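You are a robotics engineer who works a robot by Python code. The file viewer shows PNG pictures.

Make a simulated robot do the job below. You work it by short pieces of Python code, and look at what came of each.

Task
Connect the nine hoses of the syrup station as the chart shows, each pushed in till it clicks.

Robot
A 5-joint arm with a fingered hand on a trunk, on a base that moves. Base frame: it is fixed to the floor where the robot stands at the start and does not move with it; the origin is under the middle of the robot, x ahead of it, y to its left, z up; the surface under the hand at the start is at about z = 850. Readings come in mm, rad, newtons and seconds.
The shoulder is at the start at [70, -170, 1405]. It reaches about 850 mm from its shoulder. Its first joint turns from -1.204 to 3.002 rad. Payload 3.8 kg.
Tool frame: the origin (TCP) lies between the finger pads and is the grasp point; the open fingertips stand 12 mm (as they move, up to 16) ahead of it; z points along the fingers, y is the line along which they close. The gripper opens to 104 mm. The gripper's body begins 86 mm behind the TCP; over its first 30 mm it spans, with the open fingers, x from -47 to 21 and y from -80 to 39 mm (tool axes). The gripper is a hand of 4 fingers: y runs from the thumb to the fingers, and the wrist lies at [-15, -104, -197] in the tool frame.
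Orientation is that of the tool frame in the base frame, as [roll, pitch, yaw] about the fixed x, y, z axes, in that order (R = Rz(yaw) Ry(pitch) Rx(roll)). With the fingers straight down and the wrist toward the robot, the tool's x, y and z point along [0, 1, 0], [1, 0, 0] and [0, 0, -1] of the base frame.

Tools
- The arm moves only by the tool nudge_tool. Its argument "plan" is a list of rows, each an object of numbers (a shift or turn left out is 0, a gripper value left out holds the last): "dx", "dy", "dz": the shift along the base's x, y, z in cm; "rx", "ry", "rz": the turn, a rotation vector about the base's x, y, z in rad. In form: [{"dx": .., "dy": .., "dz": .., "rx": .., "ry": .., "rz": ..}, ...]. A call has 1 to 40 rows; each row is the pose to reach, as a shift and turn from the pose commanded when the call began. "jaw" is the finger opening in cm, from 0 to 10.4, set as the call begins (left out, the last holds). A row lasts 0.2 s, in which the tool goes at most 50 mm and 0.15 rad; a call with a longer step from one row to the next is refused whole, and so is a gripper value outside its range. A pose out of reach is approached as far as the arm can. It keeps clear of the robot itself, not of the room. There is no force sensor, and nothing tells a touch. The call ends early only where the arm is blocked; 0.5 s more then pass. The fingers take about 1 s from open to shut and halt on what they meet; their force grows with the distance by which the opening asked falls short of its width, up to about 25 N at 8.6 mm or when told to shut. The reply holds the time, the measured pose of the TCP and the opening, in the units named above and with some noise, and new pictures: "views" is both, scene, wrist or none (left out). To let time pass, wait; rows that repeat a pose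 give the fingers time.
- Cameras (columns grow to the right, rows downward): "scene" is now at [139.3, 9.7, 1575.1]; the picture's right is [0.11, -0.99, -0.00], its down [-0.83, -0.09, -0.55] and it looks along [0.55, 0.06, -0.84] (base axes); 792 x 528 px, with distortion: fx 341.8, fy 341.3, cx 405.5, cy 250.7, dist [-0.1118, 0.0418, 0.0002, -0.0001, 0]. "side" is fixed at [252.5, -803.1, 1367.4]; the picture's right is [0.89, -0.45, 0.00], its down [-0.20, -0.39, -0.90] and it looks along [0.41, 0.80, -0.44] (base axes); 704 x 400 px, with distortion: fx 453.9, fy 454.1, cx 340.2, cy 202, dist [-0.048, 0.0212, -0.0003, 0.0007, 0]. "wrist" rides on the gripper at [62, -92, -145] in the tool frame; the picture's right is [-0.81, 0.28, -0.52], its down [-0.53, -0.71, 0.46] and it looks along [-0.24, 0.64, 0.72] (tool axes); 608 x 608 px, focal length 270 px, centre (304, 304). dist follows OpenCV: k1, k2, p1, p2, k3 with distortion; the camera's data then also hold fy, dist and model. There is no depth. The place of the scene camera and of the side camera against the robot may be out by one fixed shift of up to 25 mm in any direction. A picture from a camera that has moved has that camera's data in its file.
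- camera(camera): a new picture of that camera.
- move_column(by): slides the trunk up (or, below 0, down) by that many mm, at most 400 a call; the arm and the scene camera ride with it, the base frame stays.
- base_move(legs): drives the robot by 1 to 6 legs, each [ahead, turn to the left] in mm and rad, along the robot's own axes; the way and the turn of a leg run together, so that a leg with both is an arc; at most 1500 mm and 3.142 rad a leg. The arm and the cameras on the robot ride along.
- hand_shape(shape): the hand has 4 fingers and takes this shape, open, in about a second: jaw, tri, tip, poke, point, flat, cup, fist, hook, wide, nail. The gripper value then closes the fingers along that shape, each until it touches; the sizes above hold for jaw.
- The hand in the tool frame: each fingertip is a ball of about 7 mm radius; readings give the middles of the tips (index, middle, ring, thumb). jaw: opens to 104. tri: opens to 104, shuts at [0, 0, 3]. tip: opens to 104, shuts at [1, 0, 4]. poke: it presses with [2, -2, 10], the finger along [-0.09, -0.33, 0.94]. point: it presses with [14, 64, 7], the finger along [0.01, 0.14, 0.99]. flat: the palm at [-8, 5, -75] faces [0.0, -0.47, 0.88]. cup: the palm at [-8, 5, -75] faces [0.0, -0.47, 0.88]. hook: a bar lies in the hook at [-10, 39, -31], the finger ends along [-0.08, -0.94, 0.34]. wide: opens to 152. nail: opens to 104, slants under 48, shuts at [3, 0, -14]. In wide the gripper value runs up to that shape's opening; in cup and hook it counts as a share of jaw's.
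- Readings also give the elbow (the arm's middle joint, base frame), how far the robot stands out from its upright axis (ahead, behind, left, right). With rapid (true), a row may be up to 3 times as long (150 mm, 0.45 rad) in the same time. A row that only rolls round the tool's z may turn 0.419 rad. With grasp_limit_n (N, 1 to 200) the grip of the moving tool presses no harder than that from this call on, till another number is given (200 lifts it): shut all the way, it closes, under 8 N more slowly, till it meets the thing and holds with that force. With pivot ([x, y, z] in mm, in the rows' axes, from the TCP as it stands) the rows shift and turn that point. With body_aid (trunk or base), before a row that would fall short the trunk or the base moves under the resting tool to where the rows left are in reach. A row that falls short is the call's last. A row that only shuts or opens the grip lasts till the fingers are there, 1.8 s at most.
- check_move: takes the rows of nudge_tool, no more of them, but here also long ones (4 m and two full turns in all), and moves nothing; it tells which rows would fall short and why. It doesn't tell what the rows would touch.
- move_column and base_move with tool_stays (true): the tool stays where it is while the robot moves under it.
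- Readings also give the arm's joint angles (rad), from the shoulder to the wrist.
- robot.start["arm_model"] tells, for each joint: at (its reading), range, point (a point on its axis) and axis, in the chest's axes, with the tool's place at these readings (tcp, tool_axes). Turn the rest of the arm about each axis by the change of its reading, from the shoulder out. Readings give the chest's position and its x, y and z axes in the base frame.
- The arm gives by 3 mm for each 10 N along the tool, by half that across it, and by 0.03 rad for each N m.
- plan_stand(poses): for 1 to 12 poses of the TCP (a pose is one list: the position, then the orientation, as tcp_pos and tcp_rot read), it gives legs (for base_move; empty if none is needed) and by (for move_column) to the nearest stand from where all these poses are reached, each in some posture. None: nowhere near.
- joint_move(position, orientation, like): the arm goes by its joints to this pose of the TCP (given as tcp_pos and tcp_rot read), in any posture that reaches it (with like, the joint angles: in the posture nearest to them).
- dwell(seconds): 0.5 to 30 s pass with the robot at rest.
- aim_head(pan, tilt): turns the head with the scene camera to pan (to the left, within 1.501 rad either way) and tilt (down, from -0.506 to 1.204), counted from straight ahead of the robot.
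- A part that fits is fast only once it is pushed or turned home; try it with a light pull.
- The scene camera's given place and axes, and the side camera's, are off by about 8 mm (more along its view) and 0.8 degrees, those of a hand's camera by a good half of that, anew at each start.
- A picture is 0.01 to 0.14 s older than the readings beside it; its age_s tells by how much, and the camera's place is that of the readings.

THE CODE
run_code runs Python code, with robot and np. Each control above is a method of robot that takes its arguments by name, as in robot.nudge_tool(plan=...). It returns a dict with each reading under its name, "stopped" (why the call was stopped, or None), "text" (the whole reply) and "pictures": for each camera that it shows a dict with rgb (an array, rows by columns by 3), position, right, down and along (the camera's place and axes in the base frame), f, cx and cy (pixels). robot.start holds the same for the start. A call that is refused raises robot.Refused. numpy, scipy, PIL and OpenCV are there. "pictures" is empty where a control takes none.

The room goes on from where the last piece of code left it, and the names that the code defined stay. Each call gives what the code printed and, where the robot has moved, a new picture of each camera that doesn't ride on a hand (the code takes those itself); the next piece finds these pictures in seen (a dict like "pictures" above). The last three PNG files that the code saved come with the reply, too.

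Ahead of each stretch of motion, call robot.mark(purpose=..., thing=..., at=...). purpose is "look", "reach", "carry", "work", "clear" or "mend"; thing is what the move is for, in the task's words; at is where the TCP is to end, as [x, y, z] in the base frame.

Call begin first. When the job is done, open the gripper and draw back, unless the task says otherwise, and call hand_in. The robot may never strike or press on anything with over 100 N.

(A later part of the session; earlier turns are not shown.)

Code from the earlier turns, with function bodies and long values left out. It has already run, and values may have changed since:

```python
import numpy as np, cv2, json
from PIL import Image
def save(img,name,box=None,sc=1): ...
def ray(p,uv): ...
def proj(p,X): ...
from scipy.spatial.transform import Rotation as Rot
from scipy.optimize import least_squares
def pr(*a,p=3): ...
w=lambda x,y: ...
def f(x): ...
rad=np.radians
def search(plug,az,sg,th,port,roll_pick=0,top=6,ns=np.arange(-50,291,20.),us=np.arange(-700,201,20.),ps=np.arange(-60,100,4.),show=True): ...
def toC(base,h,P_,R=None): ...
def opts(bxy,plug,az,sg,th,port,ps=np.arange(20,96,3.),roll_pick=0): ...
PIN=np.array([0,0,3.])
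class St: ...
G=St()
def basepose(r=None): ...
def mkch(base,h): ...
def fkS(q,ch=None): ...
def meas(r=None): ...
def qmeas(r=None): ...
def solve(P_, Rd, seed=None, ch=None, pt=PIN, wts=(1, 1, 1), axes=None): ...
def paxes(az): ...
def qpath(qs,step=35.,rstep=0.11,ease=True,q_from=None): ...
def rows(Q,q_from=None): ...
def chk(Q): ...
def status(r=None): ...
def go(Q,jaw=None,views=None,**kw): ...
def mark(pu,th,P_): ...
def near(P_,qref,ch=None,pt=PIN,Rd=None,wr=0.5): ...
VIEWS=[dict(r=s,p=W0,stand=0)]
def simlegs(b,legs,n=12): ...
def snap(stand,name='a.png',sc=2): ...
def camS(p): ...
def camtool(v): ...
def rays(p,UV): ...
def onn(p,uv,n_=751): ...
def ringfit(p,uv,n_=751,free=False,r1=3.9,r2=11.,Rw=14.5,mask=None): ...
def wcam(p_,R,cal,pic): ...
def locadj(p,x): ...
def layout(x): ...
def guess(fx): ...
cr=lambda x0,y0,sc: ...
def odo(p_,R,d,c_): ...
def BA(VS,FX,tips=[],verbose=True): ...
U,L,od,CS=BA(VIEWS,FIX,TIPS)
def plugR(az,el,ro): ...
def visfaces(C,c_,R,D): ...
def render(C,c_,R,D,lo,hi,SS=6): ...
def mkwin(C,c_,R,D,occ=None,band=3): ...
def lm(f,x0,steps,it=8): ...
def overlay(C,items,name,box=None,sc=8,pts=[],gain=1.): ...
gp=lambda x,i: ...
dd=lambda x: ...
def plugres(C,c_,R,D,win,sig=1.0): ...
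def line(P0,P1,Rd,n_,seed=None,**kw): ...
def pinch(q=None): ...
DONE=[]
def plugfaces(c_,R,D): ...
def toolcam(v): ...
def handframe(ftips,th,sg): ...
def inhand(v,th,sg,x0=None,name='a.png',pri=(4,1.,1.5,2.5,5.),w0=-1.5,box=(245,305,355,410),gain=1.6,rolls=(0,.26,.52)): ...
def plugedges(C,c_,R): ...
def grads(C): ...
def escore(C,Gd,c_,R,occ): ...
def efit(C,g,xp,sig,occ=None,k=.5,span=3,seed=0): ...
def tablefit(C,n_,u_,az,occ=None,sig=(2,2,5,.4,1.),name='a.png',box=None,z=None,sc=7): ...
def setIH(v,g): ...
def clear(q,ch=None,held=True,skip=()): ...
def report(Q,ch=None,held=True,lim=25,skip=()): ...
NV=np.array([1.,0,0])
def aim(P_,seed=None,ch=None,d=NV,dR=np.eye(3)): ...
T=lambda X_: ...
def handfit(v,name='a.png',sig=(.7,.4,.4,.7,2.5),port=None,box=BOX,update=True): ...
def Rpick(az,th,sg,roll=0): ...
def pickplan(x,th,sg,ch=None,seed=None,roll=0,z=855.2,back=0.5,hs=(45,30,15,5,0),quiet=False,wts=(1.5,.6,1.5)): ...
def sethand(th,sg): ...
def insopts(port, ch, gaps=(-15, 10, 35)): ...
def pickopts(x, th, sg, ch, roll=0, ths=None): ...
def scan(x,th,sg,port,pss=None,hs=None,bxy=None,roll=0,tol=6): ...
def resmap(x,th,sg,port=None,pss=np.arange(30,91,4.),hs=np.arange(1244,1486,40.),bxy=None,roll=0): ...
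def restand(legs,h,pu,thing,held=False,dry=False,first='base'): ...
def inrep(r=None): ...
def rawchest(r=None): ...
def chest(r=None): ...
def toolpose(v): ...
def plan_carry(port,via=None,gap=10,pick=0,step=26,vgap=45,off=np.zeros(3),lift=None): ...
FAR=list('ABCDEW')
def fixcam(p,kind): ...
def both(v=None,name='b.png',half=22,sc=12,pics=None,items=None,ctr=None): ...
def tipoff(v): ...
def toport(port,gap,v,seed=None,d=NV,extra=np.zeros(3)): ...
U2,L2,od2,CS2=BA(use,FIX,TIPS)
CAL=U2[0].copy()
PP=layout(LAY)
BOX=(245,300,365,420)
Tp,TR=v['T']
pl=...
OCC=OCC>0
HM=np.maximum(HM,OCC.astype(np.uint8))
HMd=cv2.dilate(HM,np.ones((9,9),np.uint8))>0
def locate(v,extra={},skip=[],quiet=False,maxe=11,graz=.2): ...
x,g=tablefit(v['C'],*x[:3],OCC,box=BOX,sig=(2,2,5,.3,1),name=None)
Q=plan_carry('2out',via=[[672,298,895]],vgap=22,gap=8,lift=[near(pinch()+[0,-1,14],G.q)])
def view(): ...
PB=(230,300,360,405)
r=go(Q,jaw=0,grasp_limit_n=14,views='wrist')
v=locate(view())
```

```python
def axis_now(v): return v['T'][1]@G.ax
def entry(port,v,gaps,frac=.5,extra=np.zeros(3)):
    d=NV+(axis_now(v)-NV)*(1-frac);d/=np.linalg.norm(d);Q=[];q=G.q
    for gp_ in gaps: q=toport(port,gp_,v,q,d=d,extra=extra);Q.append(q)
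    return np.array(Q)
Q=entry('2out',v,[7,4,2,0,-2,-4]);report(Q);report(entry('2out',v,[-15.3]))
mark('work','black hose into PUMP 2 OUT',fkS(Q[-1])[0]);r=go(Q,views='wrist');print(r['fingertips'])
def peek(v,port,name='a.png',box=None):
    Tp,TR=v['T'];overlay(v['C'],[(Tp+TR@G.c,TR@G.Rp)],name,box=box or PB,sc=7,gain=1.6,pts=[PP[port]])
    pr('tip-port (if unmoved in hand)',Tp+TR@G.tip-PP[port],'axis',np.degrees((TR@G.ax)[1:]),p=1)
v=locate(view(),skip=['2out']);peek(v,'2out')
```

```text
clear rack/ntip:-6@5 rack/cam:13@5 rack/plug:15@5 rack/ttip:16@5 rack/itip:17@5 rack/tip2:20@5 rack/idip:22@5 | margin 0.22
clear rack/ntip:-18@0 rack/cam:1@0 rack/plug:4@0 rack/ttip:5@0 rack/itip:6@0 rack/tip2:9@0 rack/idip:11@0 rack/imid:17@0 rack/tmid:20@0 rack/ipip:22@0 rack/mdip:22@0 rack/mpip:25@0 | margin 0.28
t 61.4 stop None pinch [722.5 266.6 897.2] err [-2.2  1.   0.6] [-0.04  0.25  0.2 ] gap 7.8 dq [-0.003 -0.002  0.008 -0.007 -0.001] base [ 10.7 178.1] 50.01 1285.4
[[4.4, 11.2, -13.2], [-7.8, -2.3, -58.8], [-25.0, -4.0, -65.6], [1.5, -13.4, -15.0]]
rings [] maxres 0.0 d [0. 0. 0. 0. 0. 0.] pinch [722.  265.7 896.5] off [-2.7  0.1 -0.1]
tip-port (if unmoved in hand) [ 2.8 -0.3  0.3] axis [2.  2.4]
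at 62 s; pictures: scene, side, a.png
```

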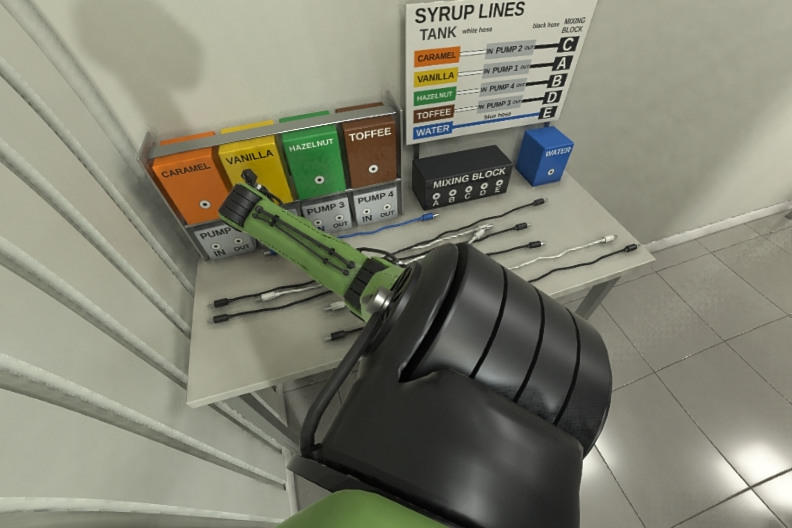

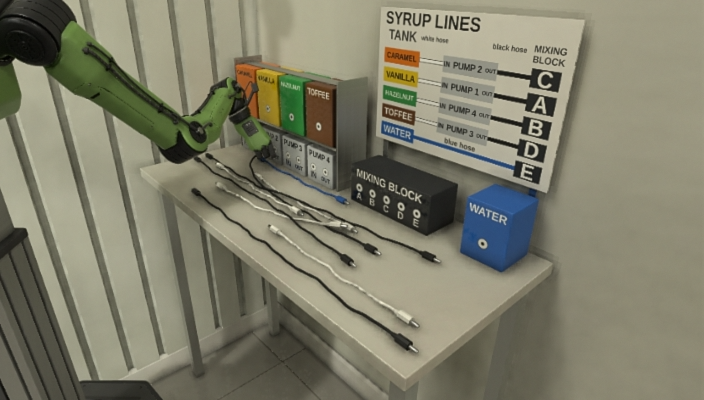

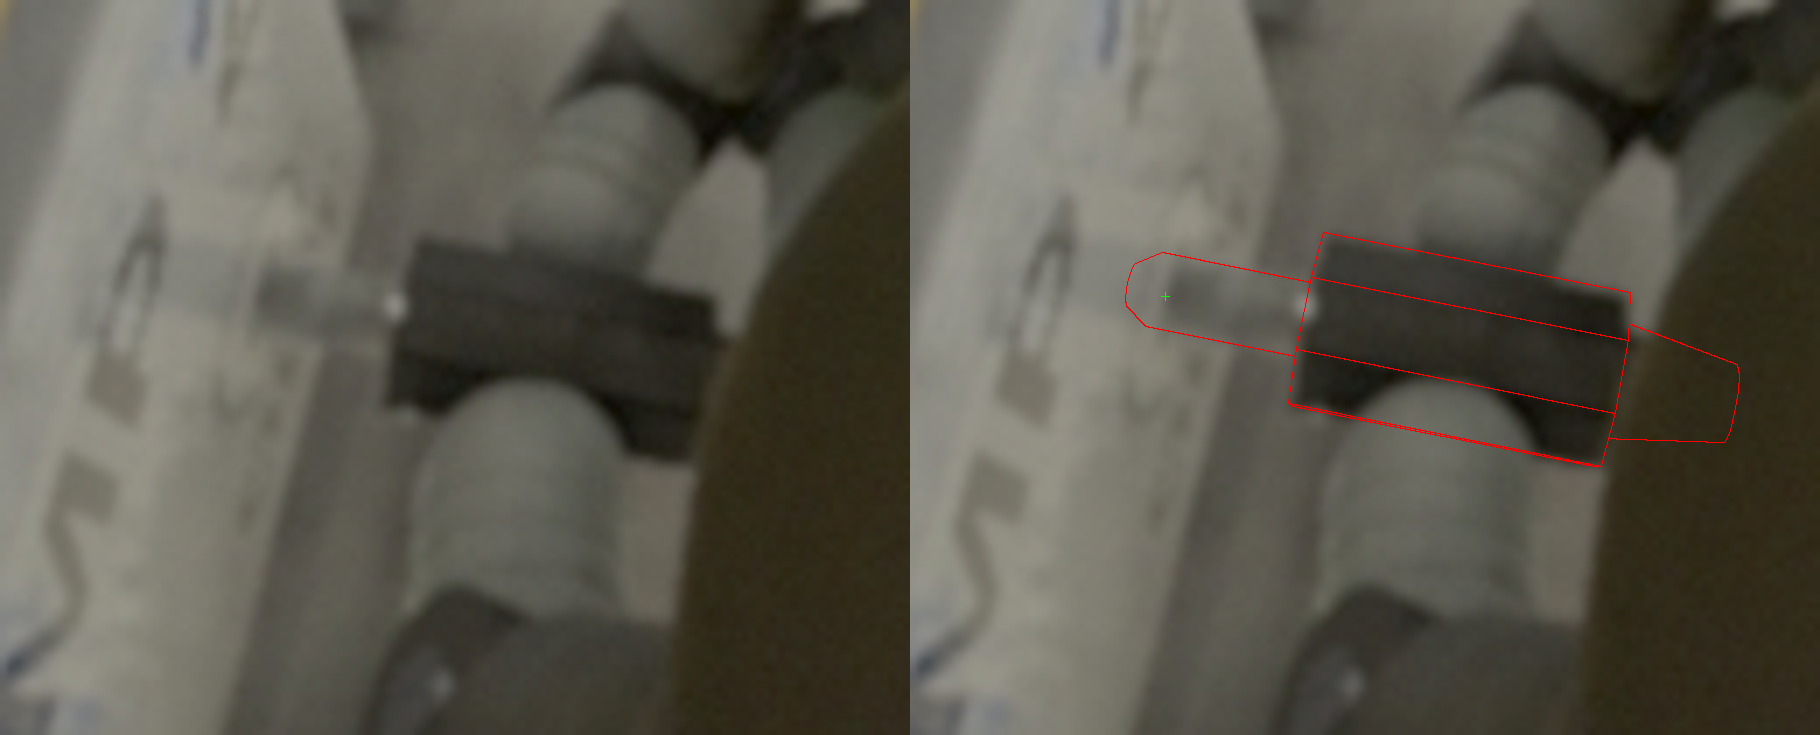

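```python
def pushrows(dn,step=2.5,dpitch=0,dyaw=0,lat=(0,0)):
    p_,R=fkS(G.q);c0=p_+R@G.c;a0=R@G.ax;n_=max(1,int(np.ceil(abs(dn)/step)));Q=[];q=G.q
    for t in np.linspace(0,1,n_+1)[1:]:
        d=a0+t*np.array([0,rad(dyaw),rad(dpitch)]);d/=np.linalg.norm(d)
        q,ro,e=aim(c0+t*np.array([dn,*lat])+28*d,q,d=d);Q.append(q)
        if e>.2: print('AIM ERR',e)
    return np.array(Q)
Q=pushrows(15.5,dpitch=2,lat=(1.,1.));report(Q)
mark('work','black hose into PUMP 2 OUT',fkS(Q[-1])[0]);r=go(Q,jaw=0,grasp_limit_n=20,views='wrist');print(r['fingertips'])
v=locate(view(),skip=['2out']);peek(v,'2out');save(v['p']['rgb'],'b.png',None,1.5)
```

```text
clear rack/ntip:-22@6 rack/plug:0@6 rack/ttip:1@6 rack/itip:2@6 rack/cam:3@6 rack/tip2:6@6 rack/idip:7@6 rack/imid:13@6 rack/tmid:17@6 rack/ipip:18@6 rack/mdip:18@6 rack/mpip:20@6 | margin 0.26
t 64.3 stop None pinch [734.9 267.  897.1] err [-5.3  0.3 -0.5] [-0.31  0.52 -0.18] gap 7.8 dq [-0.004 -0.004  0.01  -0.016  0.004] base [ 10.7 178.1] 50.01 1285.4
[[3.6, 11.5, -13.6], [-7.8, -2.3, -58.8], [-25.0, -4.0, -65.6], [1.1, -13.1, -15.4]]
rings [] maxres 0.0 d [0. 0. 0. 0. 0. 0.] pinch [734.8 266.6 896.7] off [-5.3  0.  -0.8]
tip-port (if unmoved in hand) [15.6  0.4  1.3] axis [1.6 4. ]
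at 64 s; pictures: scene, side, a.png, b.png
```

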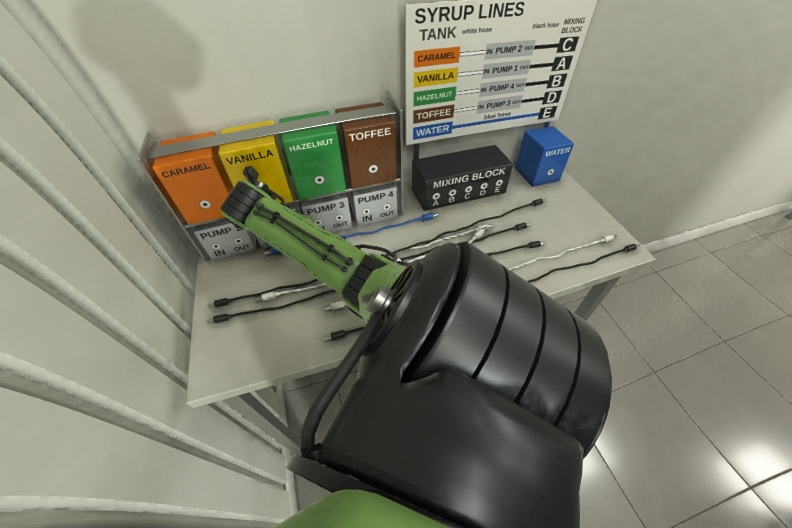

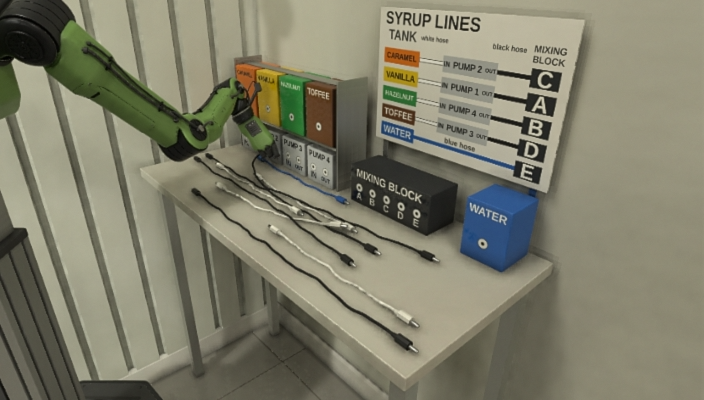

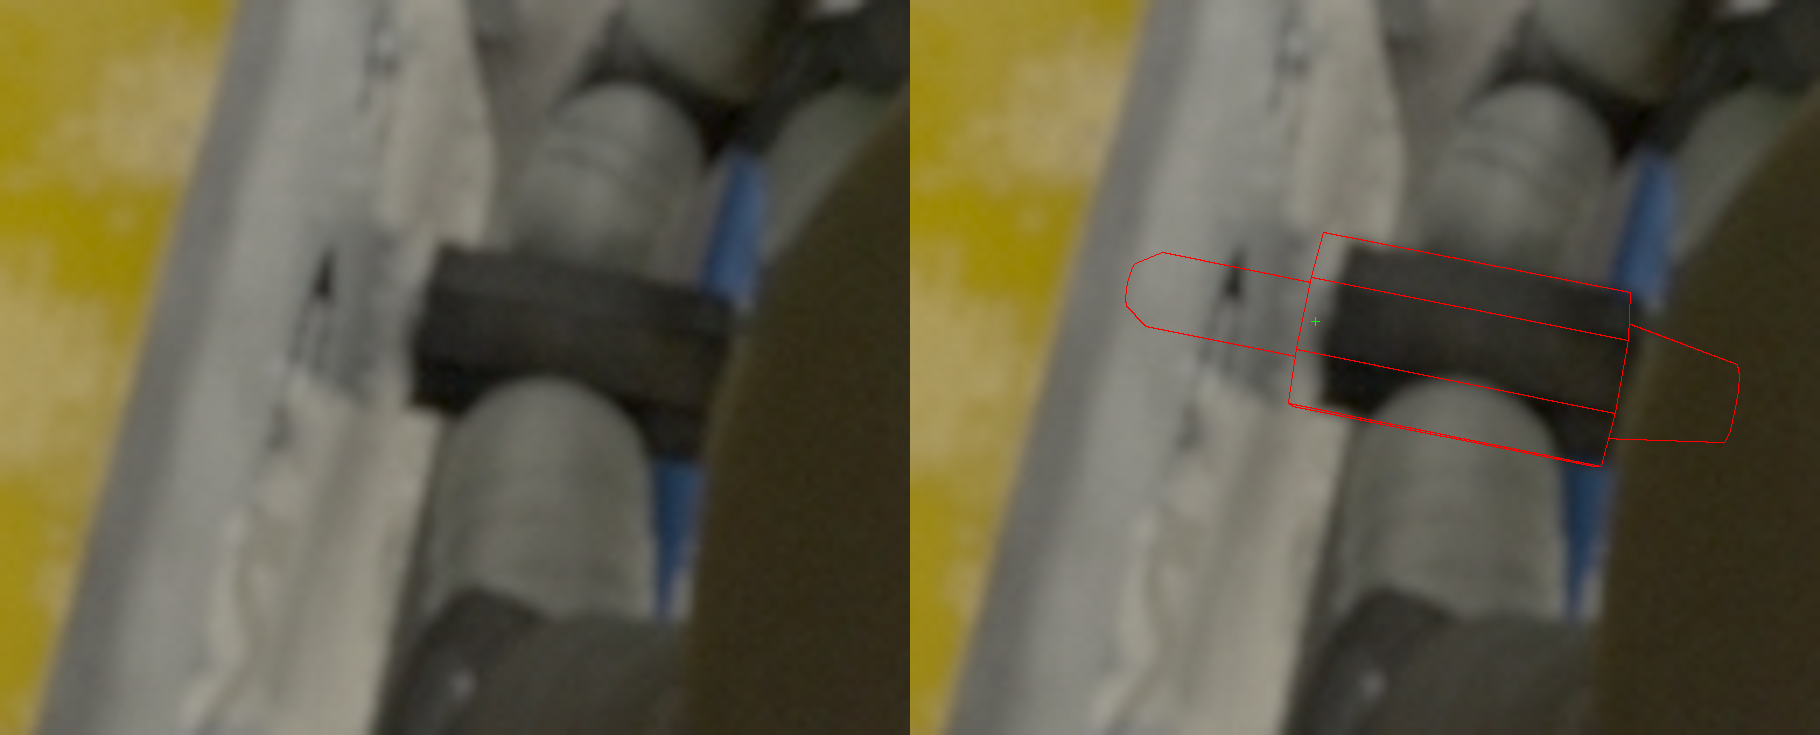

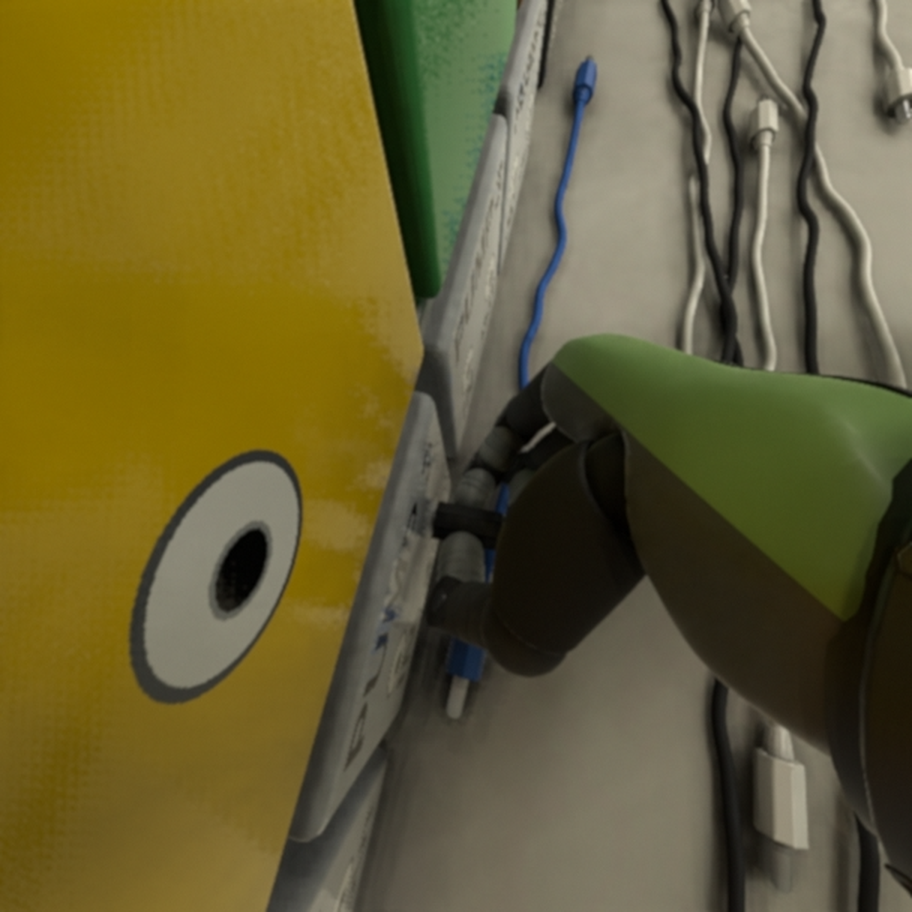

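```python
def depth(v,port,name='a.png'):
    # fit the plug as it sits in the port: how far is its shoulder from the face
    Tp,TR=v['T'];R0_=TR@G.Rp;ro=np.arctan2(R0_[2,1],R0_[1,1])%(np.pi/4)
    g=lambda x:(PP[port]+[-13-x[0],x[1],x[2]],plugR(rad(x[3]),rad(x[4]),x[5]))
    C=v['C'];uv=proj(C,PP[port]+np.array([[1,0,0],[1,0,30],[1,0,-30],[1,30,0],[1,-30,0],[40,30,0],[40,-30,0],[40,0,30],[40,0,-30]]));m=np.zeros((608,608),np.uint8)
    uvn=proj(C,PP[port]+np.array([[a_,b_,c_] for a_ in(2,16) for b_ in(-3.5,3.5) for c_ in(-3.5,3.5)]));cv2.fillConvexPoly(m,cv2.convexHull(np.round(uvn).astype(np.int32)),1)
    x,sc_=efit(C,g,[2,0,0,0,0,0],[2.5,.6,.6,1.5,1,1],OCC|(m>0),k=1.);pr('shoulder gap',x,round(sc_),p=1)
    if name: overlay(C,[g(x)],name,box=PB,sc=7,gain=1.6,pts=[PP[port]])
    return x[0]
depth(v,'2out',None)
Q=pushrows(-7);mark('work','light pull on the black hose',fkS(Q[-1])[0]);r=go(Q,views='wrist');print(r['fingertips'])
v=locate(view(),skip=['2out']);peek(v,'2out');depth(v,'2out','b.png')
```

```text
shoulder gap [ 1.7 -0.8  0.1 -0.8 -0.1  0.6] 199
t 65.2 stop None pinch [733.4 267.1 895.8] err [ 0.2  0.5 -1.8] [ 0.01  0.47 -0.12] gap 7.8 dq [ 0.005 -0.002 -0.006 -0.005 -0.002] base [ 10.7 178.1] 50.01 1285.4
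[[3.7, 12.1, -13.1], [-7.8, -2.3, -58.8], [-25.0, -4.0, -65.6], [1.9, -12.4, -15.6]]
rings [] maxres 0.0 d [0. 0. 0. 0. 0. 0.] pinch [733.2 267.2 895.7] off [ 0.1  0.6 -1.8]
tip-port (if unmoved in hand) [14.   1.   0.4] axis [1.7 4.1]
shoulder gap [ 1.8  0.1 -1.   0.9 -0.3  0.7] 219
at 65 s; pictures: scene, side, a.png, b.png
```

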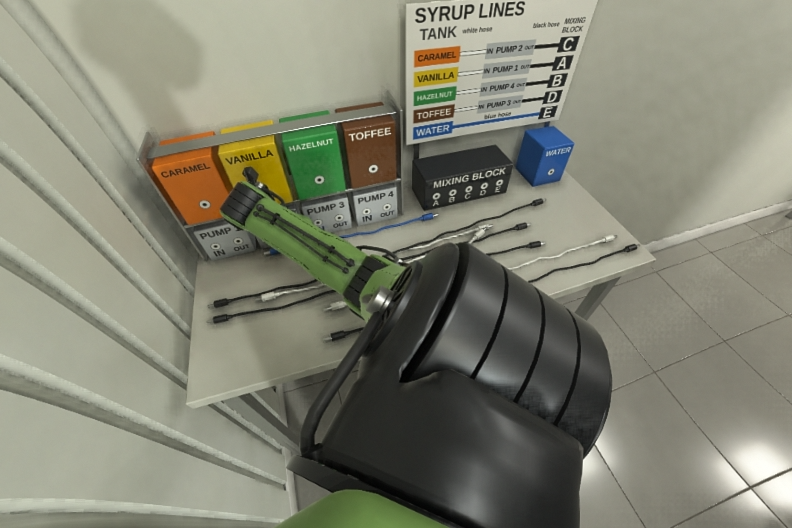

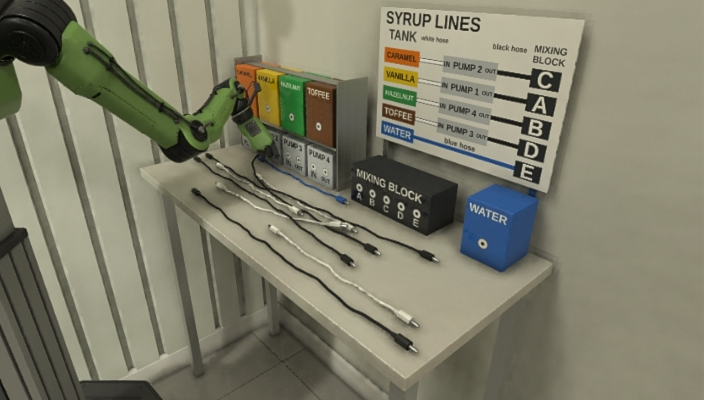

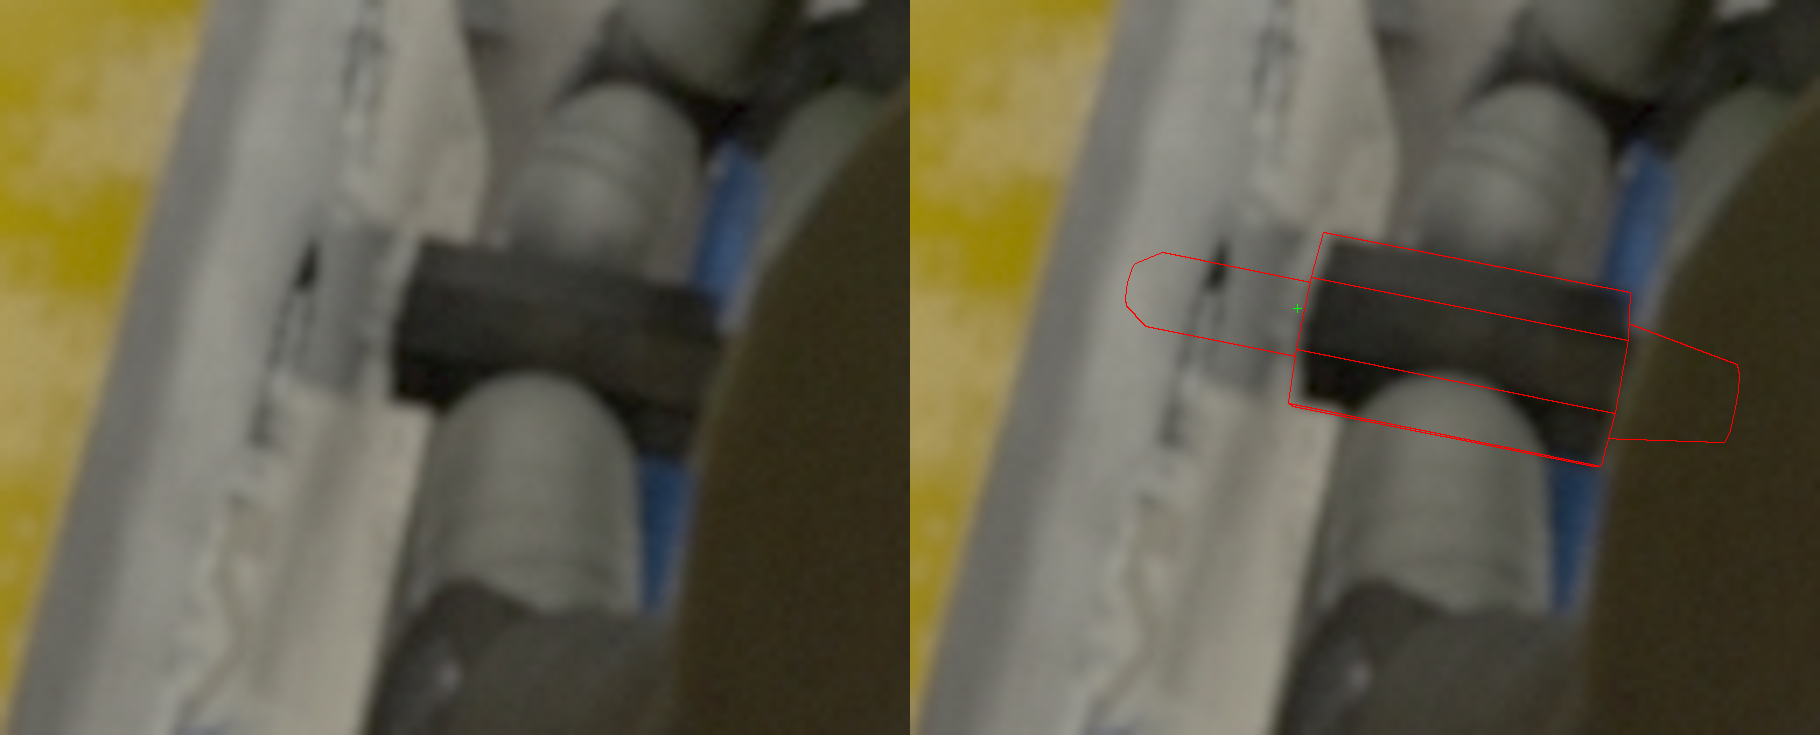

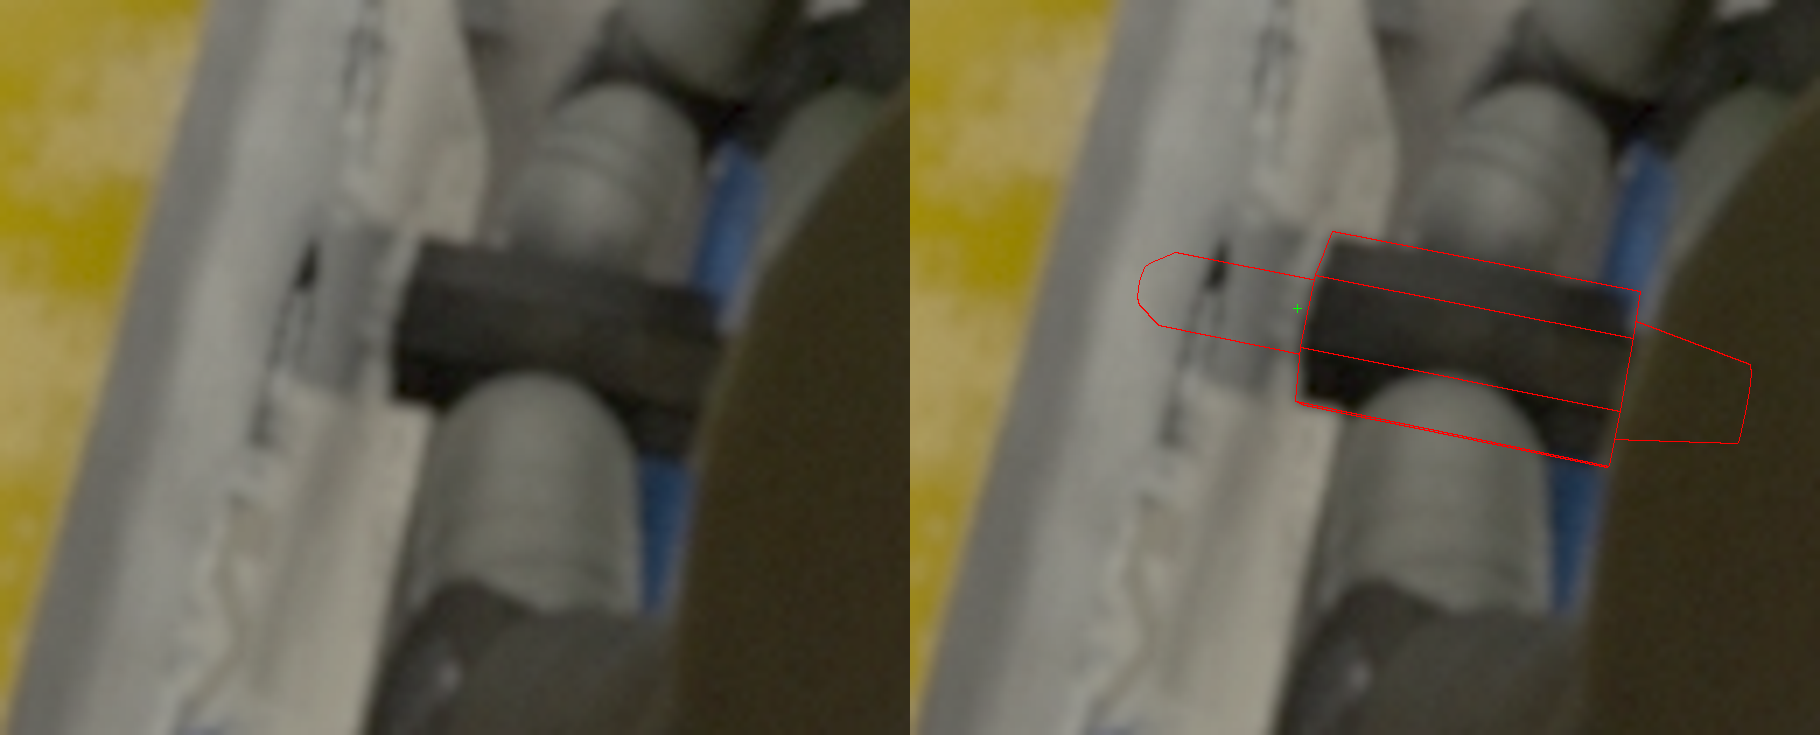

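```python
Q=pushrows(-4.5);mark('work','light pull on the black hose',fkS(Q[-1])[0]);r=go(Q,views='wrist');print(r['fingertips'])
v=locate(view(),skip=['2out']);peek(v,'2out');depth(v,'2out',None)
```

```text
t 65.9 stop None pinch [732.7 267.5 896.2] err [ 4.   0.9 -1.4] [ 0.09  0.34 -0.04] gap 7.3 dq [ 0.01  -0.    -0.011  0.    -0.005] base [ 10.7 178.1] 50.01 1285.4
[[3.7, 12.1, -13.1], [-7.8, -2.3, -58.8], [-25.0, -4.0, -65.6], [3.6, -12.3, -15.1]]
rings [] maxres 0.0 d [0. 0. 0. 0. 0. 0.] pinch [732.3 267.3 895.9] off [ 3.7  0.7 -1.6]
tip-port (if unmoved in hand) [13.1  1.1  0.6] axis [1.7 4.2]
shoulder gap [ 1.1  0.1 -0.6 -0.5  0.9  0.7] 235
at 66 s; pictures: scene, side, a.png
```

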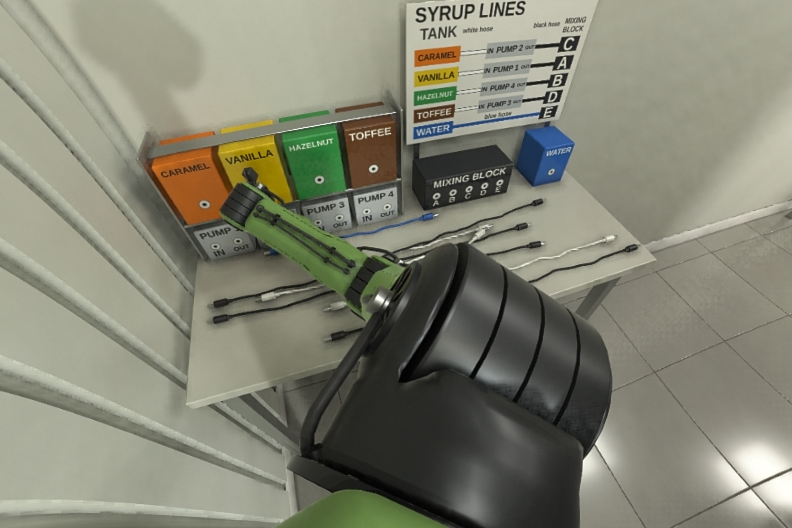

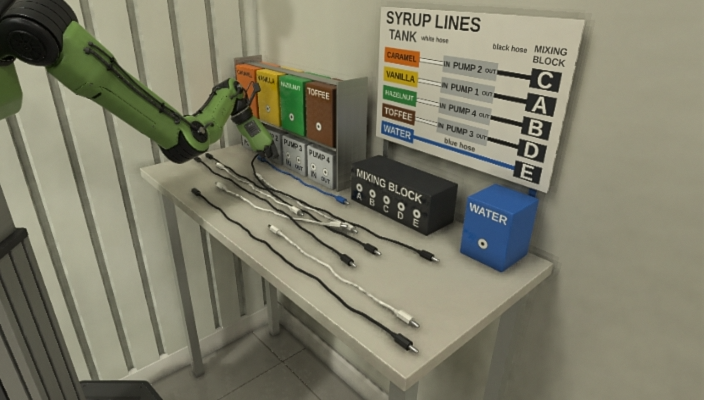

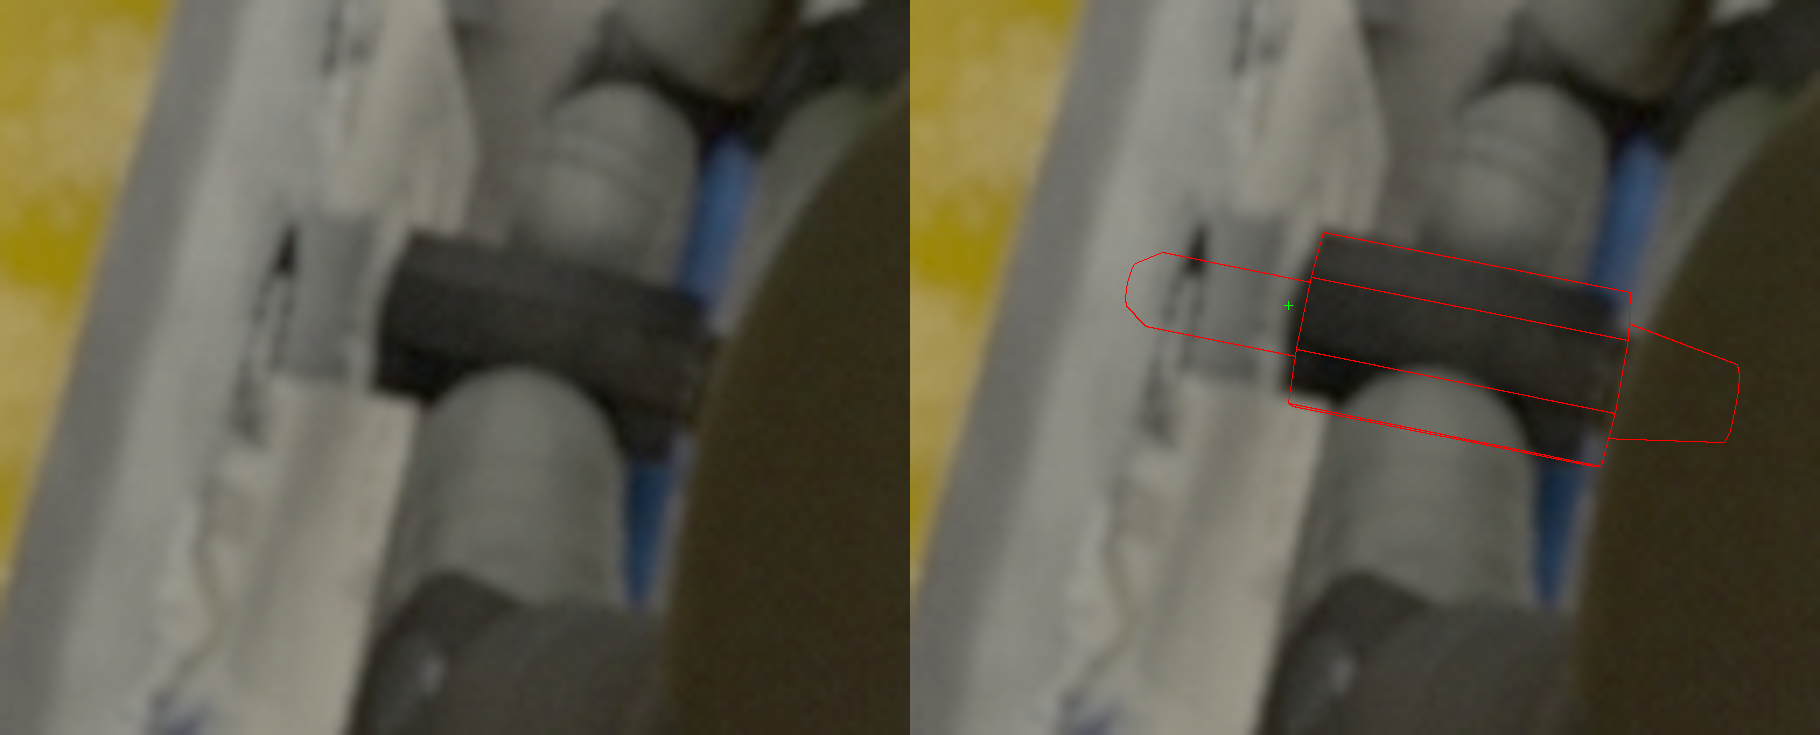

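```python
DONE.append('2out')
FTN=[[4.2,11.2,-13.3],0,0,[1.9,-13.6,-15.0]];PIN[:]=(3.,-1.3,-14.3)
xK2,g=tablefit(CS[3],612.3,436,90,None,name='a.png',sc=5);xK3,g=tablefit(CS[3],572.3,437.3,88,None,name=None)
resmap(xK2,31,1,'1out',pss=np.arange(26,85,4.),hs=np.arange(1205,1486,40.))
def topview(C,name,n=(400,790),u=(-570,510),z=853,sc=1.5):
    U_,N_=np.meshgrid(np.arange(u[1],u[0],-1/sc),np.arange(n[1],n[0],-1/sc));X_=np.stack([N_.ravel(),U_.ravel(),z+0*N_.ravel()],1);uv=proj(C,X_).astype(np.float32);uv[(X_-C['position'])@C['along']<10]=-99
    im=cv2.remap((255*(C['rgb']/255.)**.8).astype(np.uint8),uv[:,0].reshape(U_.shape),uv[:,1].reshape(U_.shape),cv2.INTER_CUBIC)
    for a_ in range(-600,600,50):
        X=int((u[1]-a_)*sc);cv2.line(im,(X,0),(X,8),(255,0,0),1);cv2.putText(im,str(a_),(X-12,20),0,.4,(255,0,0),1)
        for b_ in range(400,800,50): cv2.circle(im,(X,int((n[1]-b_)*sc)),1,(255,0,0),-1)
    for b_ in range(400,800,50): cv2.putText(im,str(b_),(2,int((n[1]-b_)*sc)+4),0,.4,(255,0,0),1)
    if name: Image.fromarray(im).save(name)
    return im
```

```text
table fit [612.1 435.8  90.4 858.    0.1   0.7] 256.2
table fit [572.3 436.9  88.  858.    0.1   0.2] 368.7
             26       30       34       38       42       46       50       54       58       62       66       70       74       78       82
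 1205  12.7/57  10.9/54   9.0/51   6.8/48   4.5/45   1.9/41  -0.8/37  -3.6/.   -6.4/.   -9.0/.   -11.0/.   -11.8/.      ./.      ./.      ./.  
 1245  11.6/57  10.2/54   8.6/51   6.9/48   5.0/45   3.0/41   1.0/37  -1.1/33  -3.2/28  -5.0/.   -6.4/.   -7.0/.   -6.5/.      ./.      ./.  
 1285  10.5/57   9.5/54   8.3/52   6.9/49   5.5/45   4.1/42   2.5/38   1.0/33  -0.4/29  -1.6/24  -2.5/19  -2.9/.   -2.7/.   -1.6/.    0.7/.  
 1325   9.6/56   8.8/54   7.9/52   7.0/49   6.0/46   4.9/42   3.9/39   2.9/34   2.0/30   1.2/25   0.7/21   0.5/15   0.7/10   1.4/5    2.6/0  
 1365   8.8/.    8.3/54   7.7/52   7.0/49   6.4/47   5.7/43   5.0/40   4.4/36   3.9/32   3.5/27   3.3/23   3.3/18   3.5/13   4.1/8    5.0/4  
 1405   8.2/.    7.8/.    7.4/.    7.0/.    6.7/48   6.3/45   5.9/41   5.6/38   5.4/34   5.3/30   5.3/25   5.5/21   5.9/17   6.4/12   7.2/9  
 1445     ./.    7.5/.    7.3/.    7.1/.    6.9/.    6.8/.    6.6/.    6.6/.    6.6/.    6.7/33   6.9/30   7.2/.    7.7/.    8.3/.    9.0/.  
 1485     ./.      ./.      ./.      ./.      ./.    7.1/.    7.1/.    7.3/.    7.4/.    7.7/.    8.1/.    8.5/.    9.0/.    9.6/.   10.4/.
at 66 s; pictures: a.png
```

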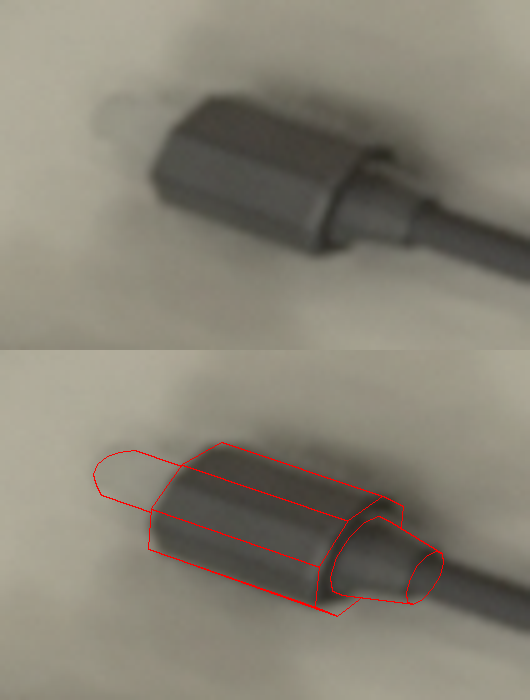

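```python
def leave(up=28,back=14,unload=4.,roll_only=False):
    # rows that let go of a plugged-in plug: unload, then up along the hand and back
    p_,R=fkS(G.q);w_=R@np.array([G.sg*np.sin(rad(G.th)),0,-np.cos(rad(G.th))]);w_[0]=0;w_/=np.linalg.norm(w_)
    Q=list(pushrows(unload,step=5))*3;P0=pinch(Q[0]);q=Q[0]
    for t in (.2,.55,1.): q=near(P0+w_*up*t-NV*back*t*t,q,wr=2);Q.append(q)
    return Q
G.th=30
qs=pickplan(xK2,31,1,seed=np.array([0.1,.3,1.8,-1,1.2]),z=858.3,back=1.5,hs=(40,25,12,4,0))
Q0=leave();qm=near([670,360,935],(Q0[-1]+qs[0])/2)
Q1=qpath([qm,qs[0]],step=32,q_from=Q0[-1]);Q=np.vstack([Q0,Q1]);print(len(Q),chk(Q));report(Q[4:],held=False)
mark('clear','black hose in PUMP 2 OUT',fkS(Q0[-1])[0])
r=go(Q0,jaw=2.6,grasp_limit_n=200)
mark('reach','second black hose, left plug',fkS(Q1[-1])[0]);r=go(Q1,views='wrist');print(r['fingertips'])
v=locate(view());save(v['p']['rgb'],'a.png',None,1.6);topview(v['C'],'b.png',u=(0,510),sc=2.5)
```

```text
pick q [ 0.15  0.31  1.64 -1.01  1.25] err roll,pitch,yaw [0.6 2.  0.7] 0.05
23 every row is in reach
clear 2out/rdip:7@0 2out/itip:8@0 2out/ttip:8@0 2out/mdip:10@0 rack/ttip:12@0 rack/itip:13@0 rack/cam:16@0 rack/tip2:17@0 rack/idip:19@0 2out/mpip:21@5 2out/rpip:22@0 | margin 0.18
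t 67.5 stop None pinch [717.5 256.1 922.8] err [-1.9  0.4  0.4] [ 0.01 -0.11  0.17] gap 26.5 dq [-0.005 -0.001  0.011 -0.002 -0.   ] base [ 10.7 178.1] 50.01 1285.4
t 71.5 stop None pinch [611.2 433.6 899.1] err [-1.  -0.6  0.8] [ 0.12 -0.    0.1 ] gap 26.5 dq [-0.004 -0.002  0.009 -0.004 -0.001] base [ 10.7 178.1] 50.01 1285.4
[[1.6, 21.1, -14.5], [-8.2, -4.0, -46.9], [-24.5, -7.6, -54.7], [1.9, -20.8, -15.2]]
rings ['1in', 'car'] maxres 0.03 d [ 0.4  0.1 -0.8 -0.9  0.5  0.1] pinch [611.8 434.2 898.3] off [-0.3 -0.1  0. ]
at 72 s; pictures: scene, side, a.png, b.png
```

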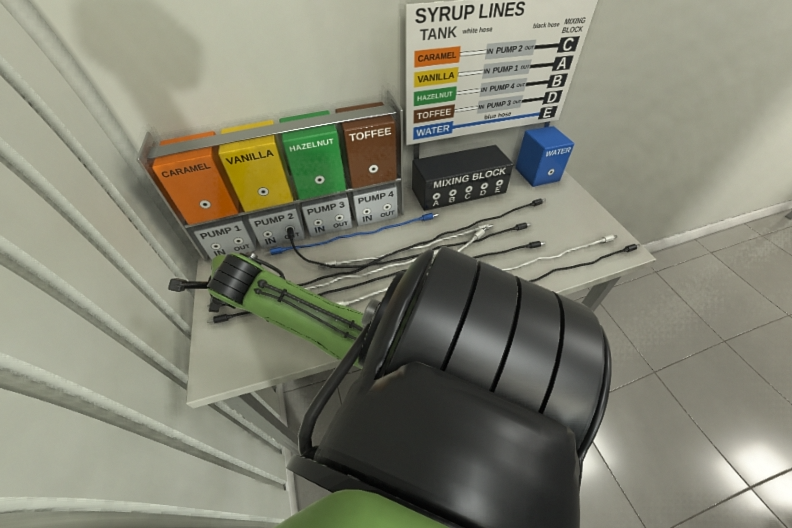

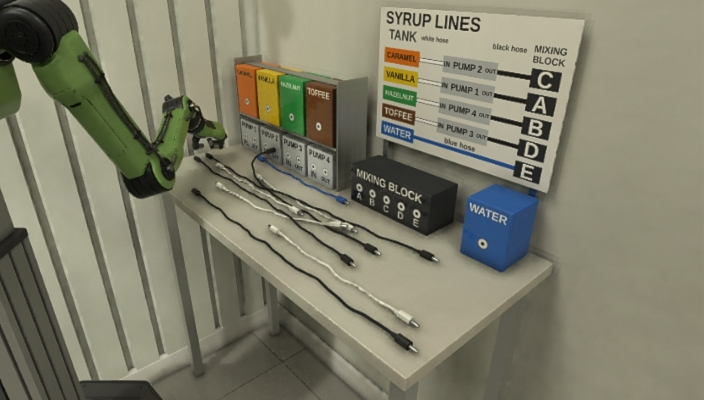

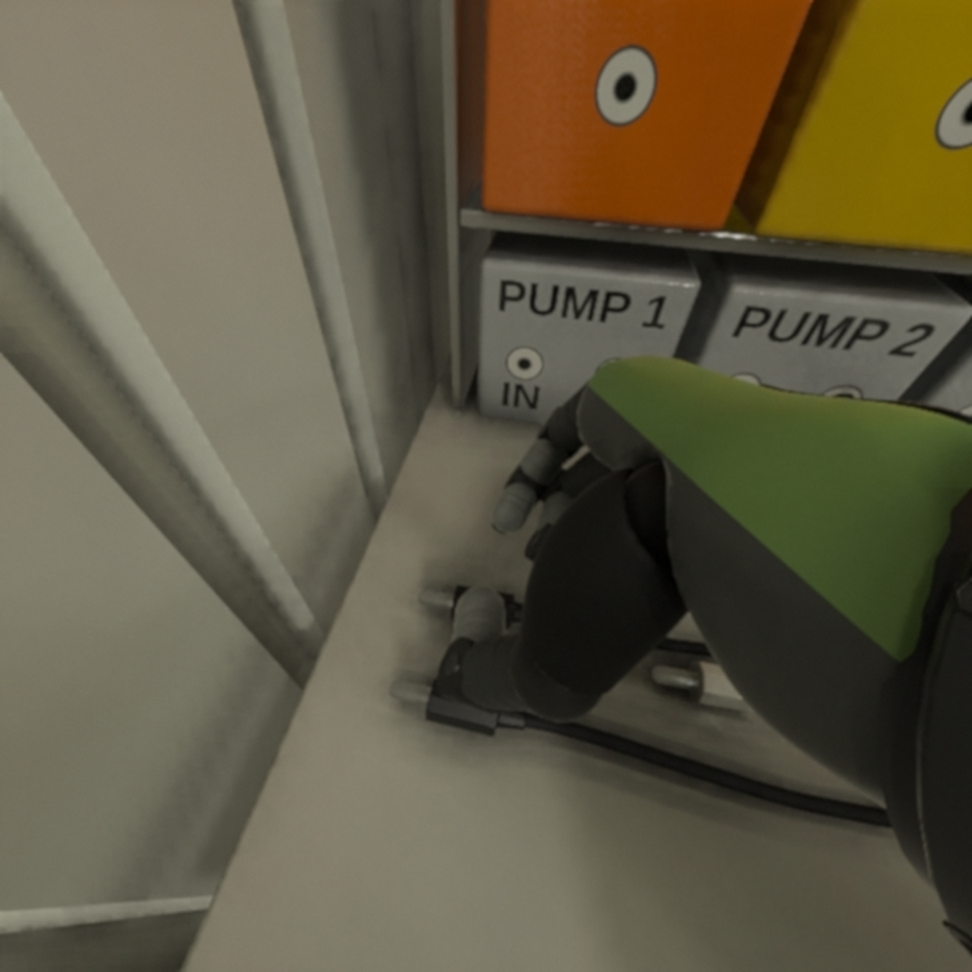

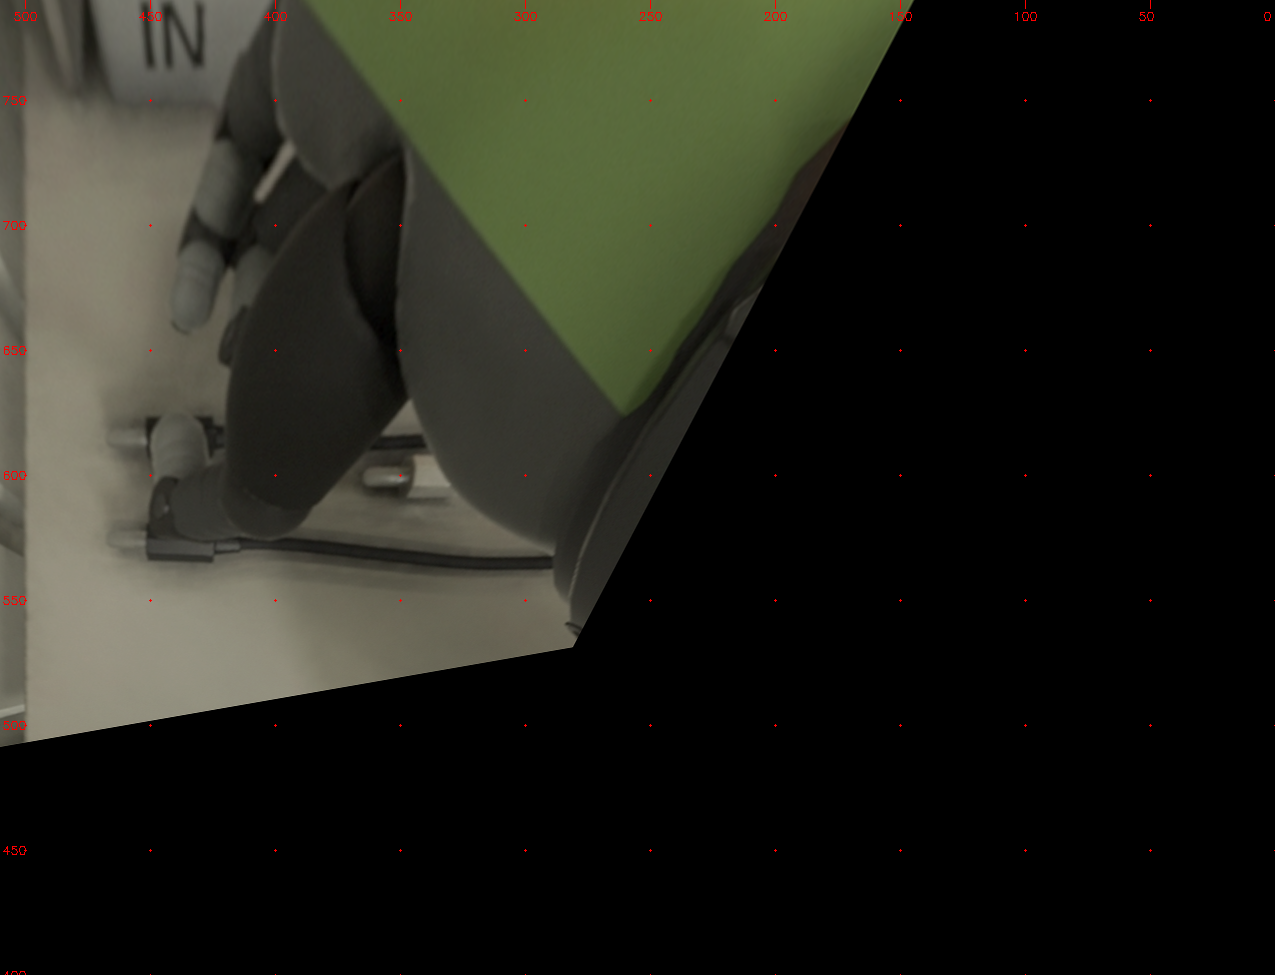

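```python
def bearing(C,uv):
    o,d=ray(C,uv);return o[:2],d[:2]/np.linalg.norm(d[:2])
for C_,pts in ((v['C'],[np.array(p_)/1.6 for p_ in [(375,512),(385,490),(303,686),(326,640),(205,915),(190,950)]]),(CS2[3],[w(243,652),w(275,620),w(55,868),w(100,808)]),(CS2[2],[w(508,557),w(528,535),w(395,670),w(422,643),w(265,800),w(298,768),w(172,948),w(168,910)])):
    for uv in pts:
        o,d=bearing(C_,uv);print([round(float(o[0]+d[0]*(u_-o[1])/d[1])) for u_ in (510,520,530,540,550)],end=' | ')
    print()
def grab(qs,thing,x,skip=[],name='a.png'):
    Q=qpath(qs,step=13);mark('reach',thing,fkS(Q[-1])[0]);r=go(Q,views='wrist');v=locate(view(),skip=skip)
    Tp,TR=v['T'];print('tips',[Tp+TR@np.array(r['fingertips'][i]) for i in (0,3)],r['fingertips'])
    x,g=tablefit(v['C'],*x[:3],None,box=BOX,name=name);pr('pinch-plug (fwd,left,up)',g[1].T@(Tp+TR@PIN-g[0])*0+plugR(rad(x[2]),0,0).T@(Tp+TR@PIN-g[0]),p=1);return x,g,v
def shut(x,thing,skip=[],name='b.png',n_=3,z=None,sig=(2,2,5,.3,1)):
    mark('reach',thing,fkS(G.q)[0]);r=go([G.q]*n_,jaw=0,grasp_limit_n=6,views='wrist');v=locate(view(),skip=skip)
    Tp,TR=v['T'];print('tips',[Tp+TR@np.array(r['fingertips'][i]) for i in (0,3)],r['fingertips'])
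    x,g=tablefit(v['C'],*x[:3],OCC,box=BOX,sig=sig,name=name,z=z);setIH(v,g);inrep();return x,g,v
x,g,v=grab(qs[1:],'second black hose, left plug',xK2)
```

```text
[668, 685, 702, 719, 736] | [685, 705, 724, 743, 762] | [574, 580, 585, 591, 597] | [596, 605, 613, 621, 630] | [502, 499, 496, 493, 490] | [494, 490, 486, 482, 478] | 
[691, 696, 701, 706, 711] | [713, 719, 725, 731, 737] | [591, 591, 591, 591, 591] | [612, 613, 615, 616, 617] | 
[699, 702, 704, 707, 710] | [721, 724, 728, 731, 735] | [591, 590, 589, 587, 586] | [616, 615, 615, 614, 614] | [484, 479, 473, 468, 462] | [509, 505, 500, 496, 491] | [379, 369, 360, 351, 341] | [405, 397, 388, 380, 371] | 
t 73.2 stop None pinch [606.5 440.8 868.8] err [-5.7  6.7 10.5] [0.42 0.14 0.48] gap 26.3 dq [ 0.009 -0.013  0.024 -0.028 -0.007] base [ 10.7 178.1] 50.01 1285.4
rings ['1in', '1out', '2in'] maxres 0.04 d [ 0.4 -1.2 -0.1  0.3  0.1 -0.7] pinch [607.2 439.5 868.3] off [-4.9  5.3 10. ]
tips [array([629.4, 436.3, 867.5]), array([589.6, 442.7, 871.7])] [[1.6, 21.1, -14.5], [-8.2, -4.0, -46.9], [-24.5, -7.6, -54.7], [6.1, -19.2, -16.2]]
table fit [613.  437.3  90.3 857.8   0.1   0.3] 188.8
pinch-plug (fwd,left,up) [ 2.3  5.8 10.5]
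at 74 s; pictures: scene, side, a.png
```

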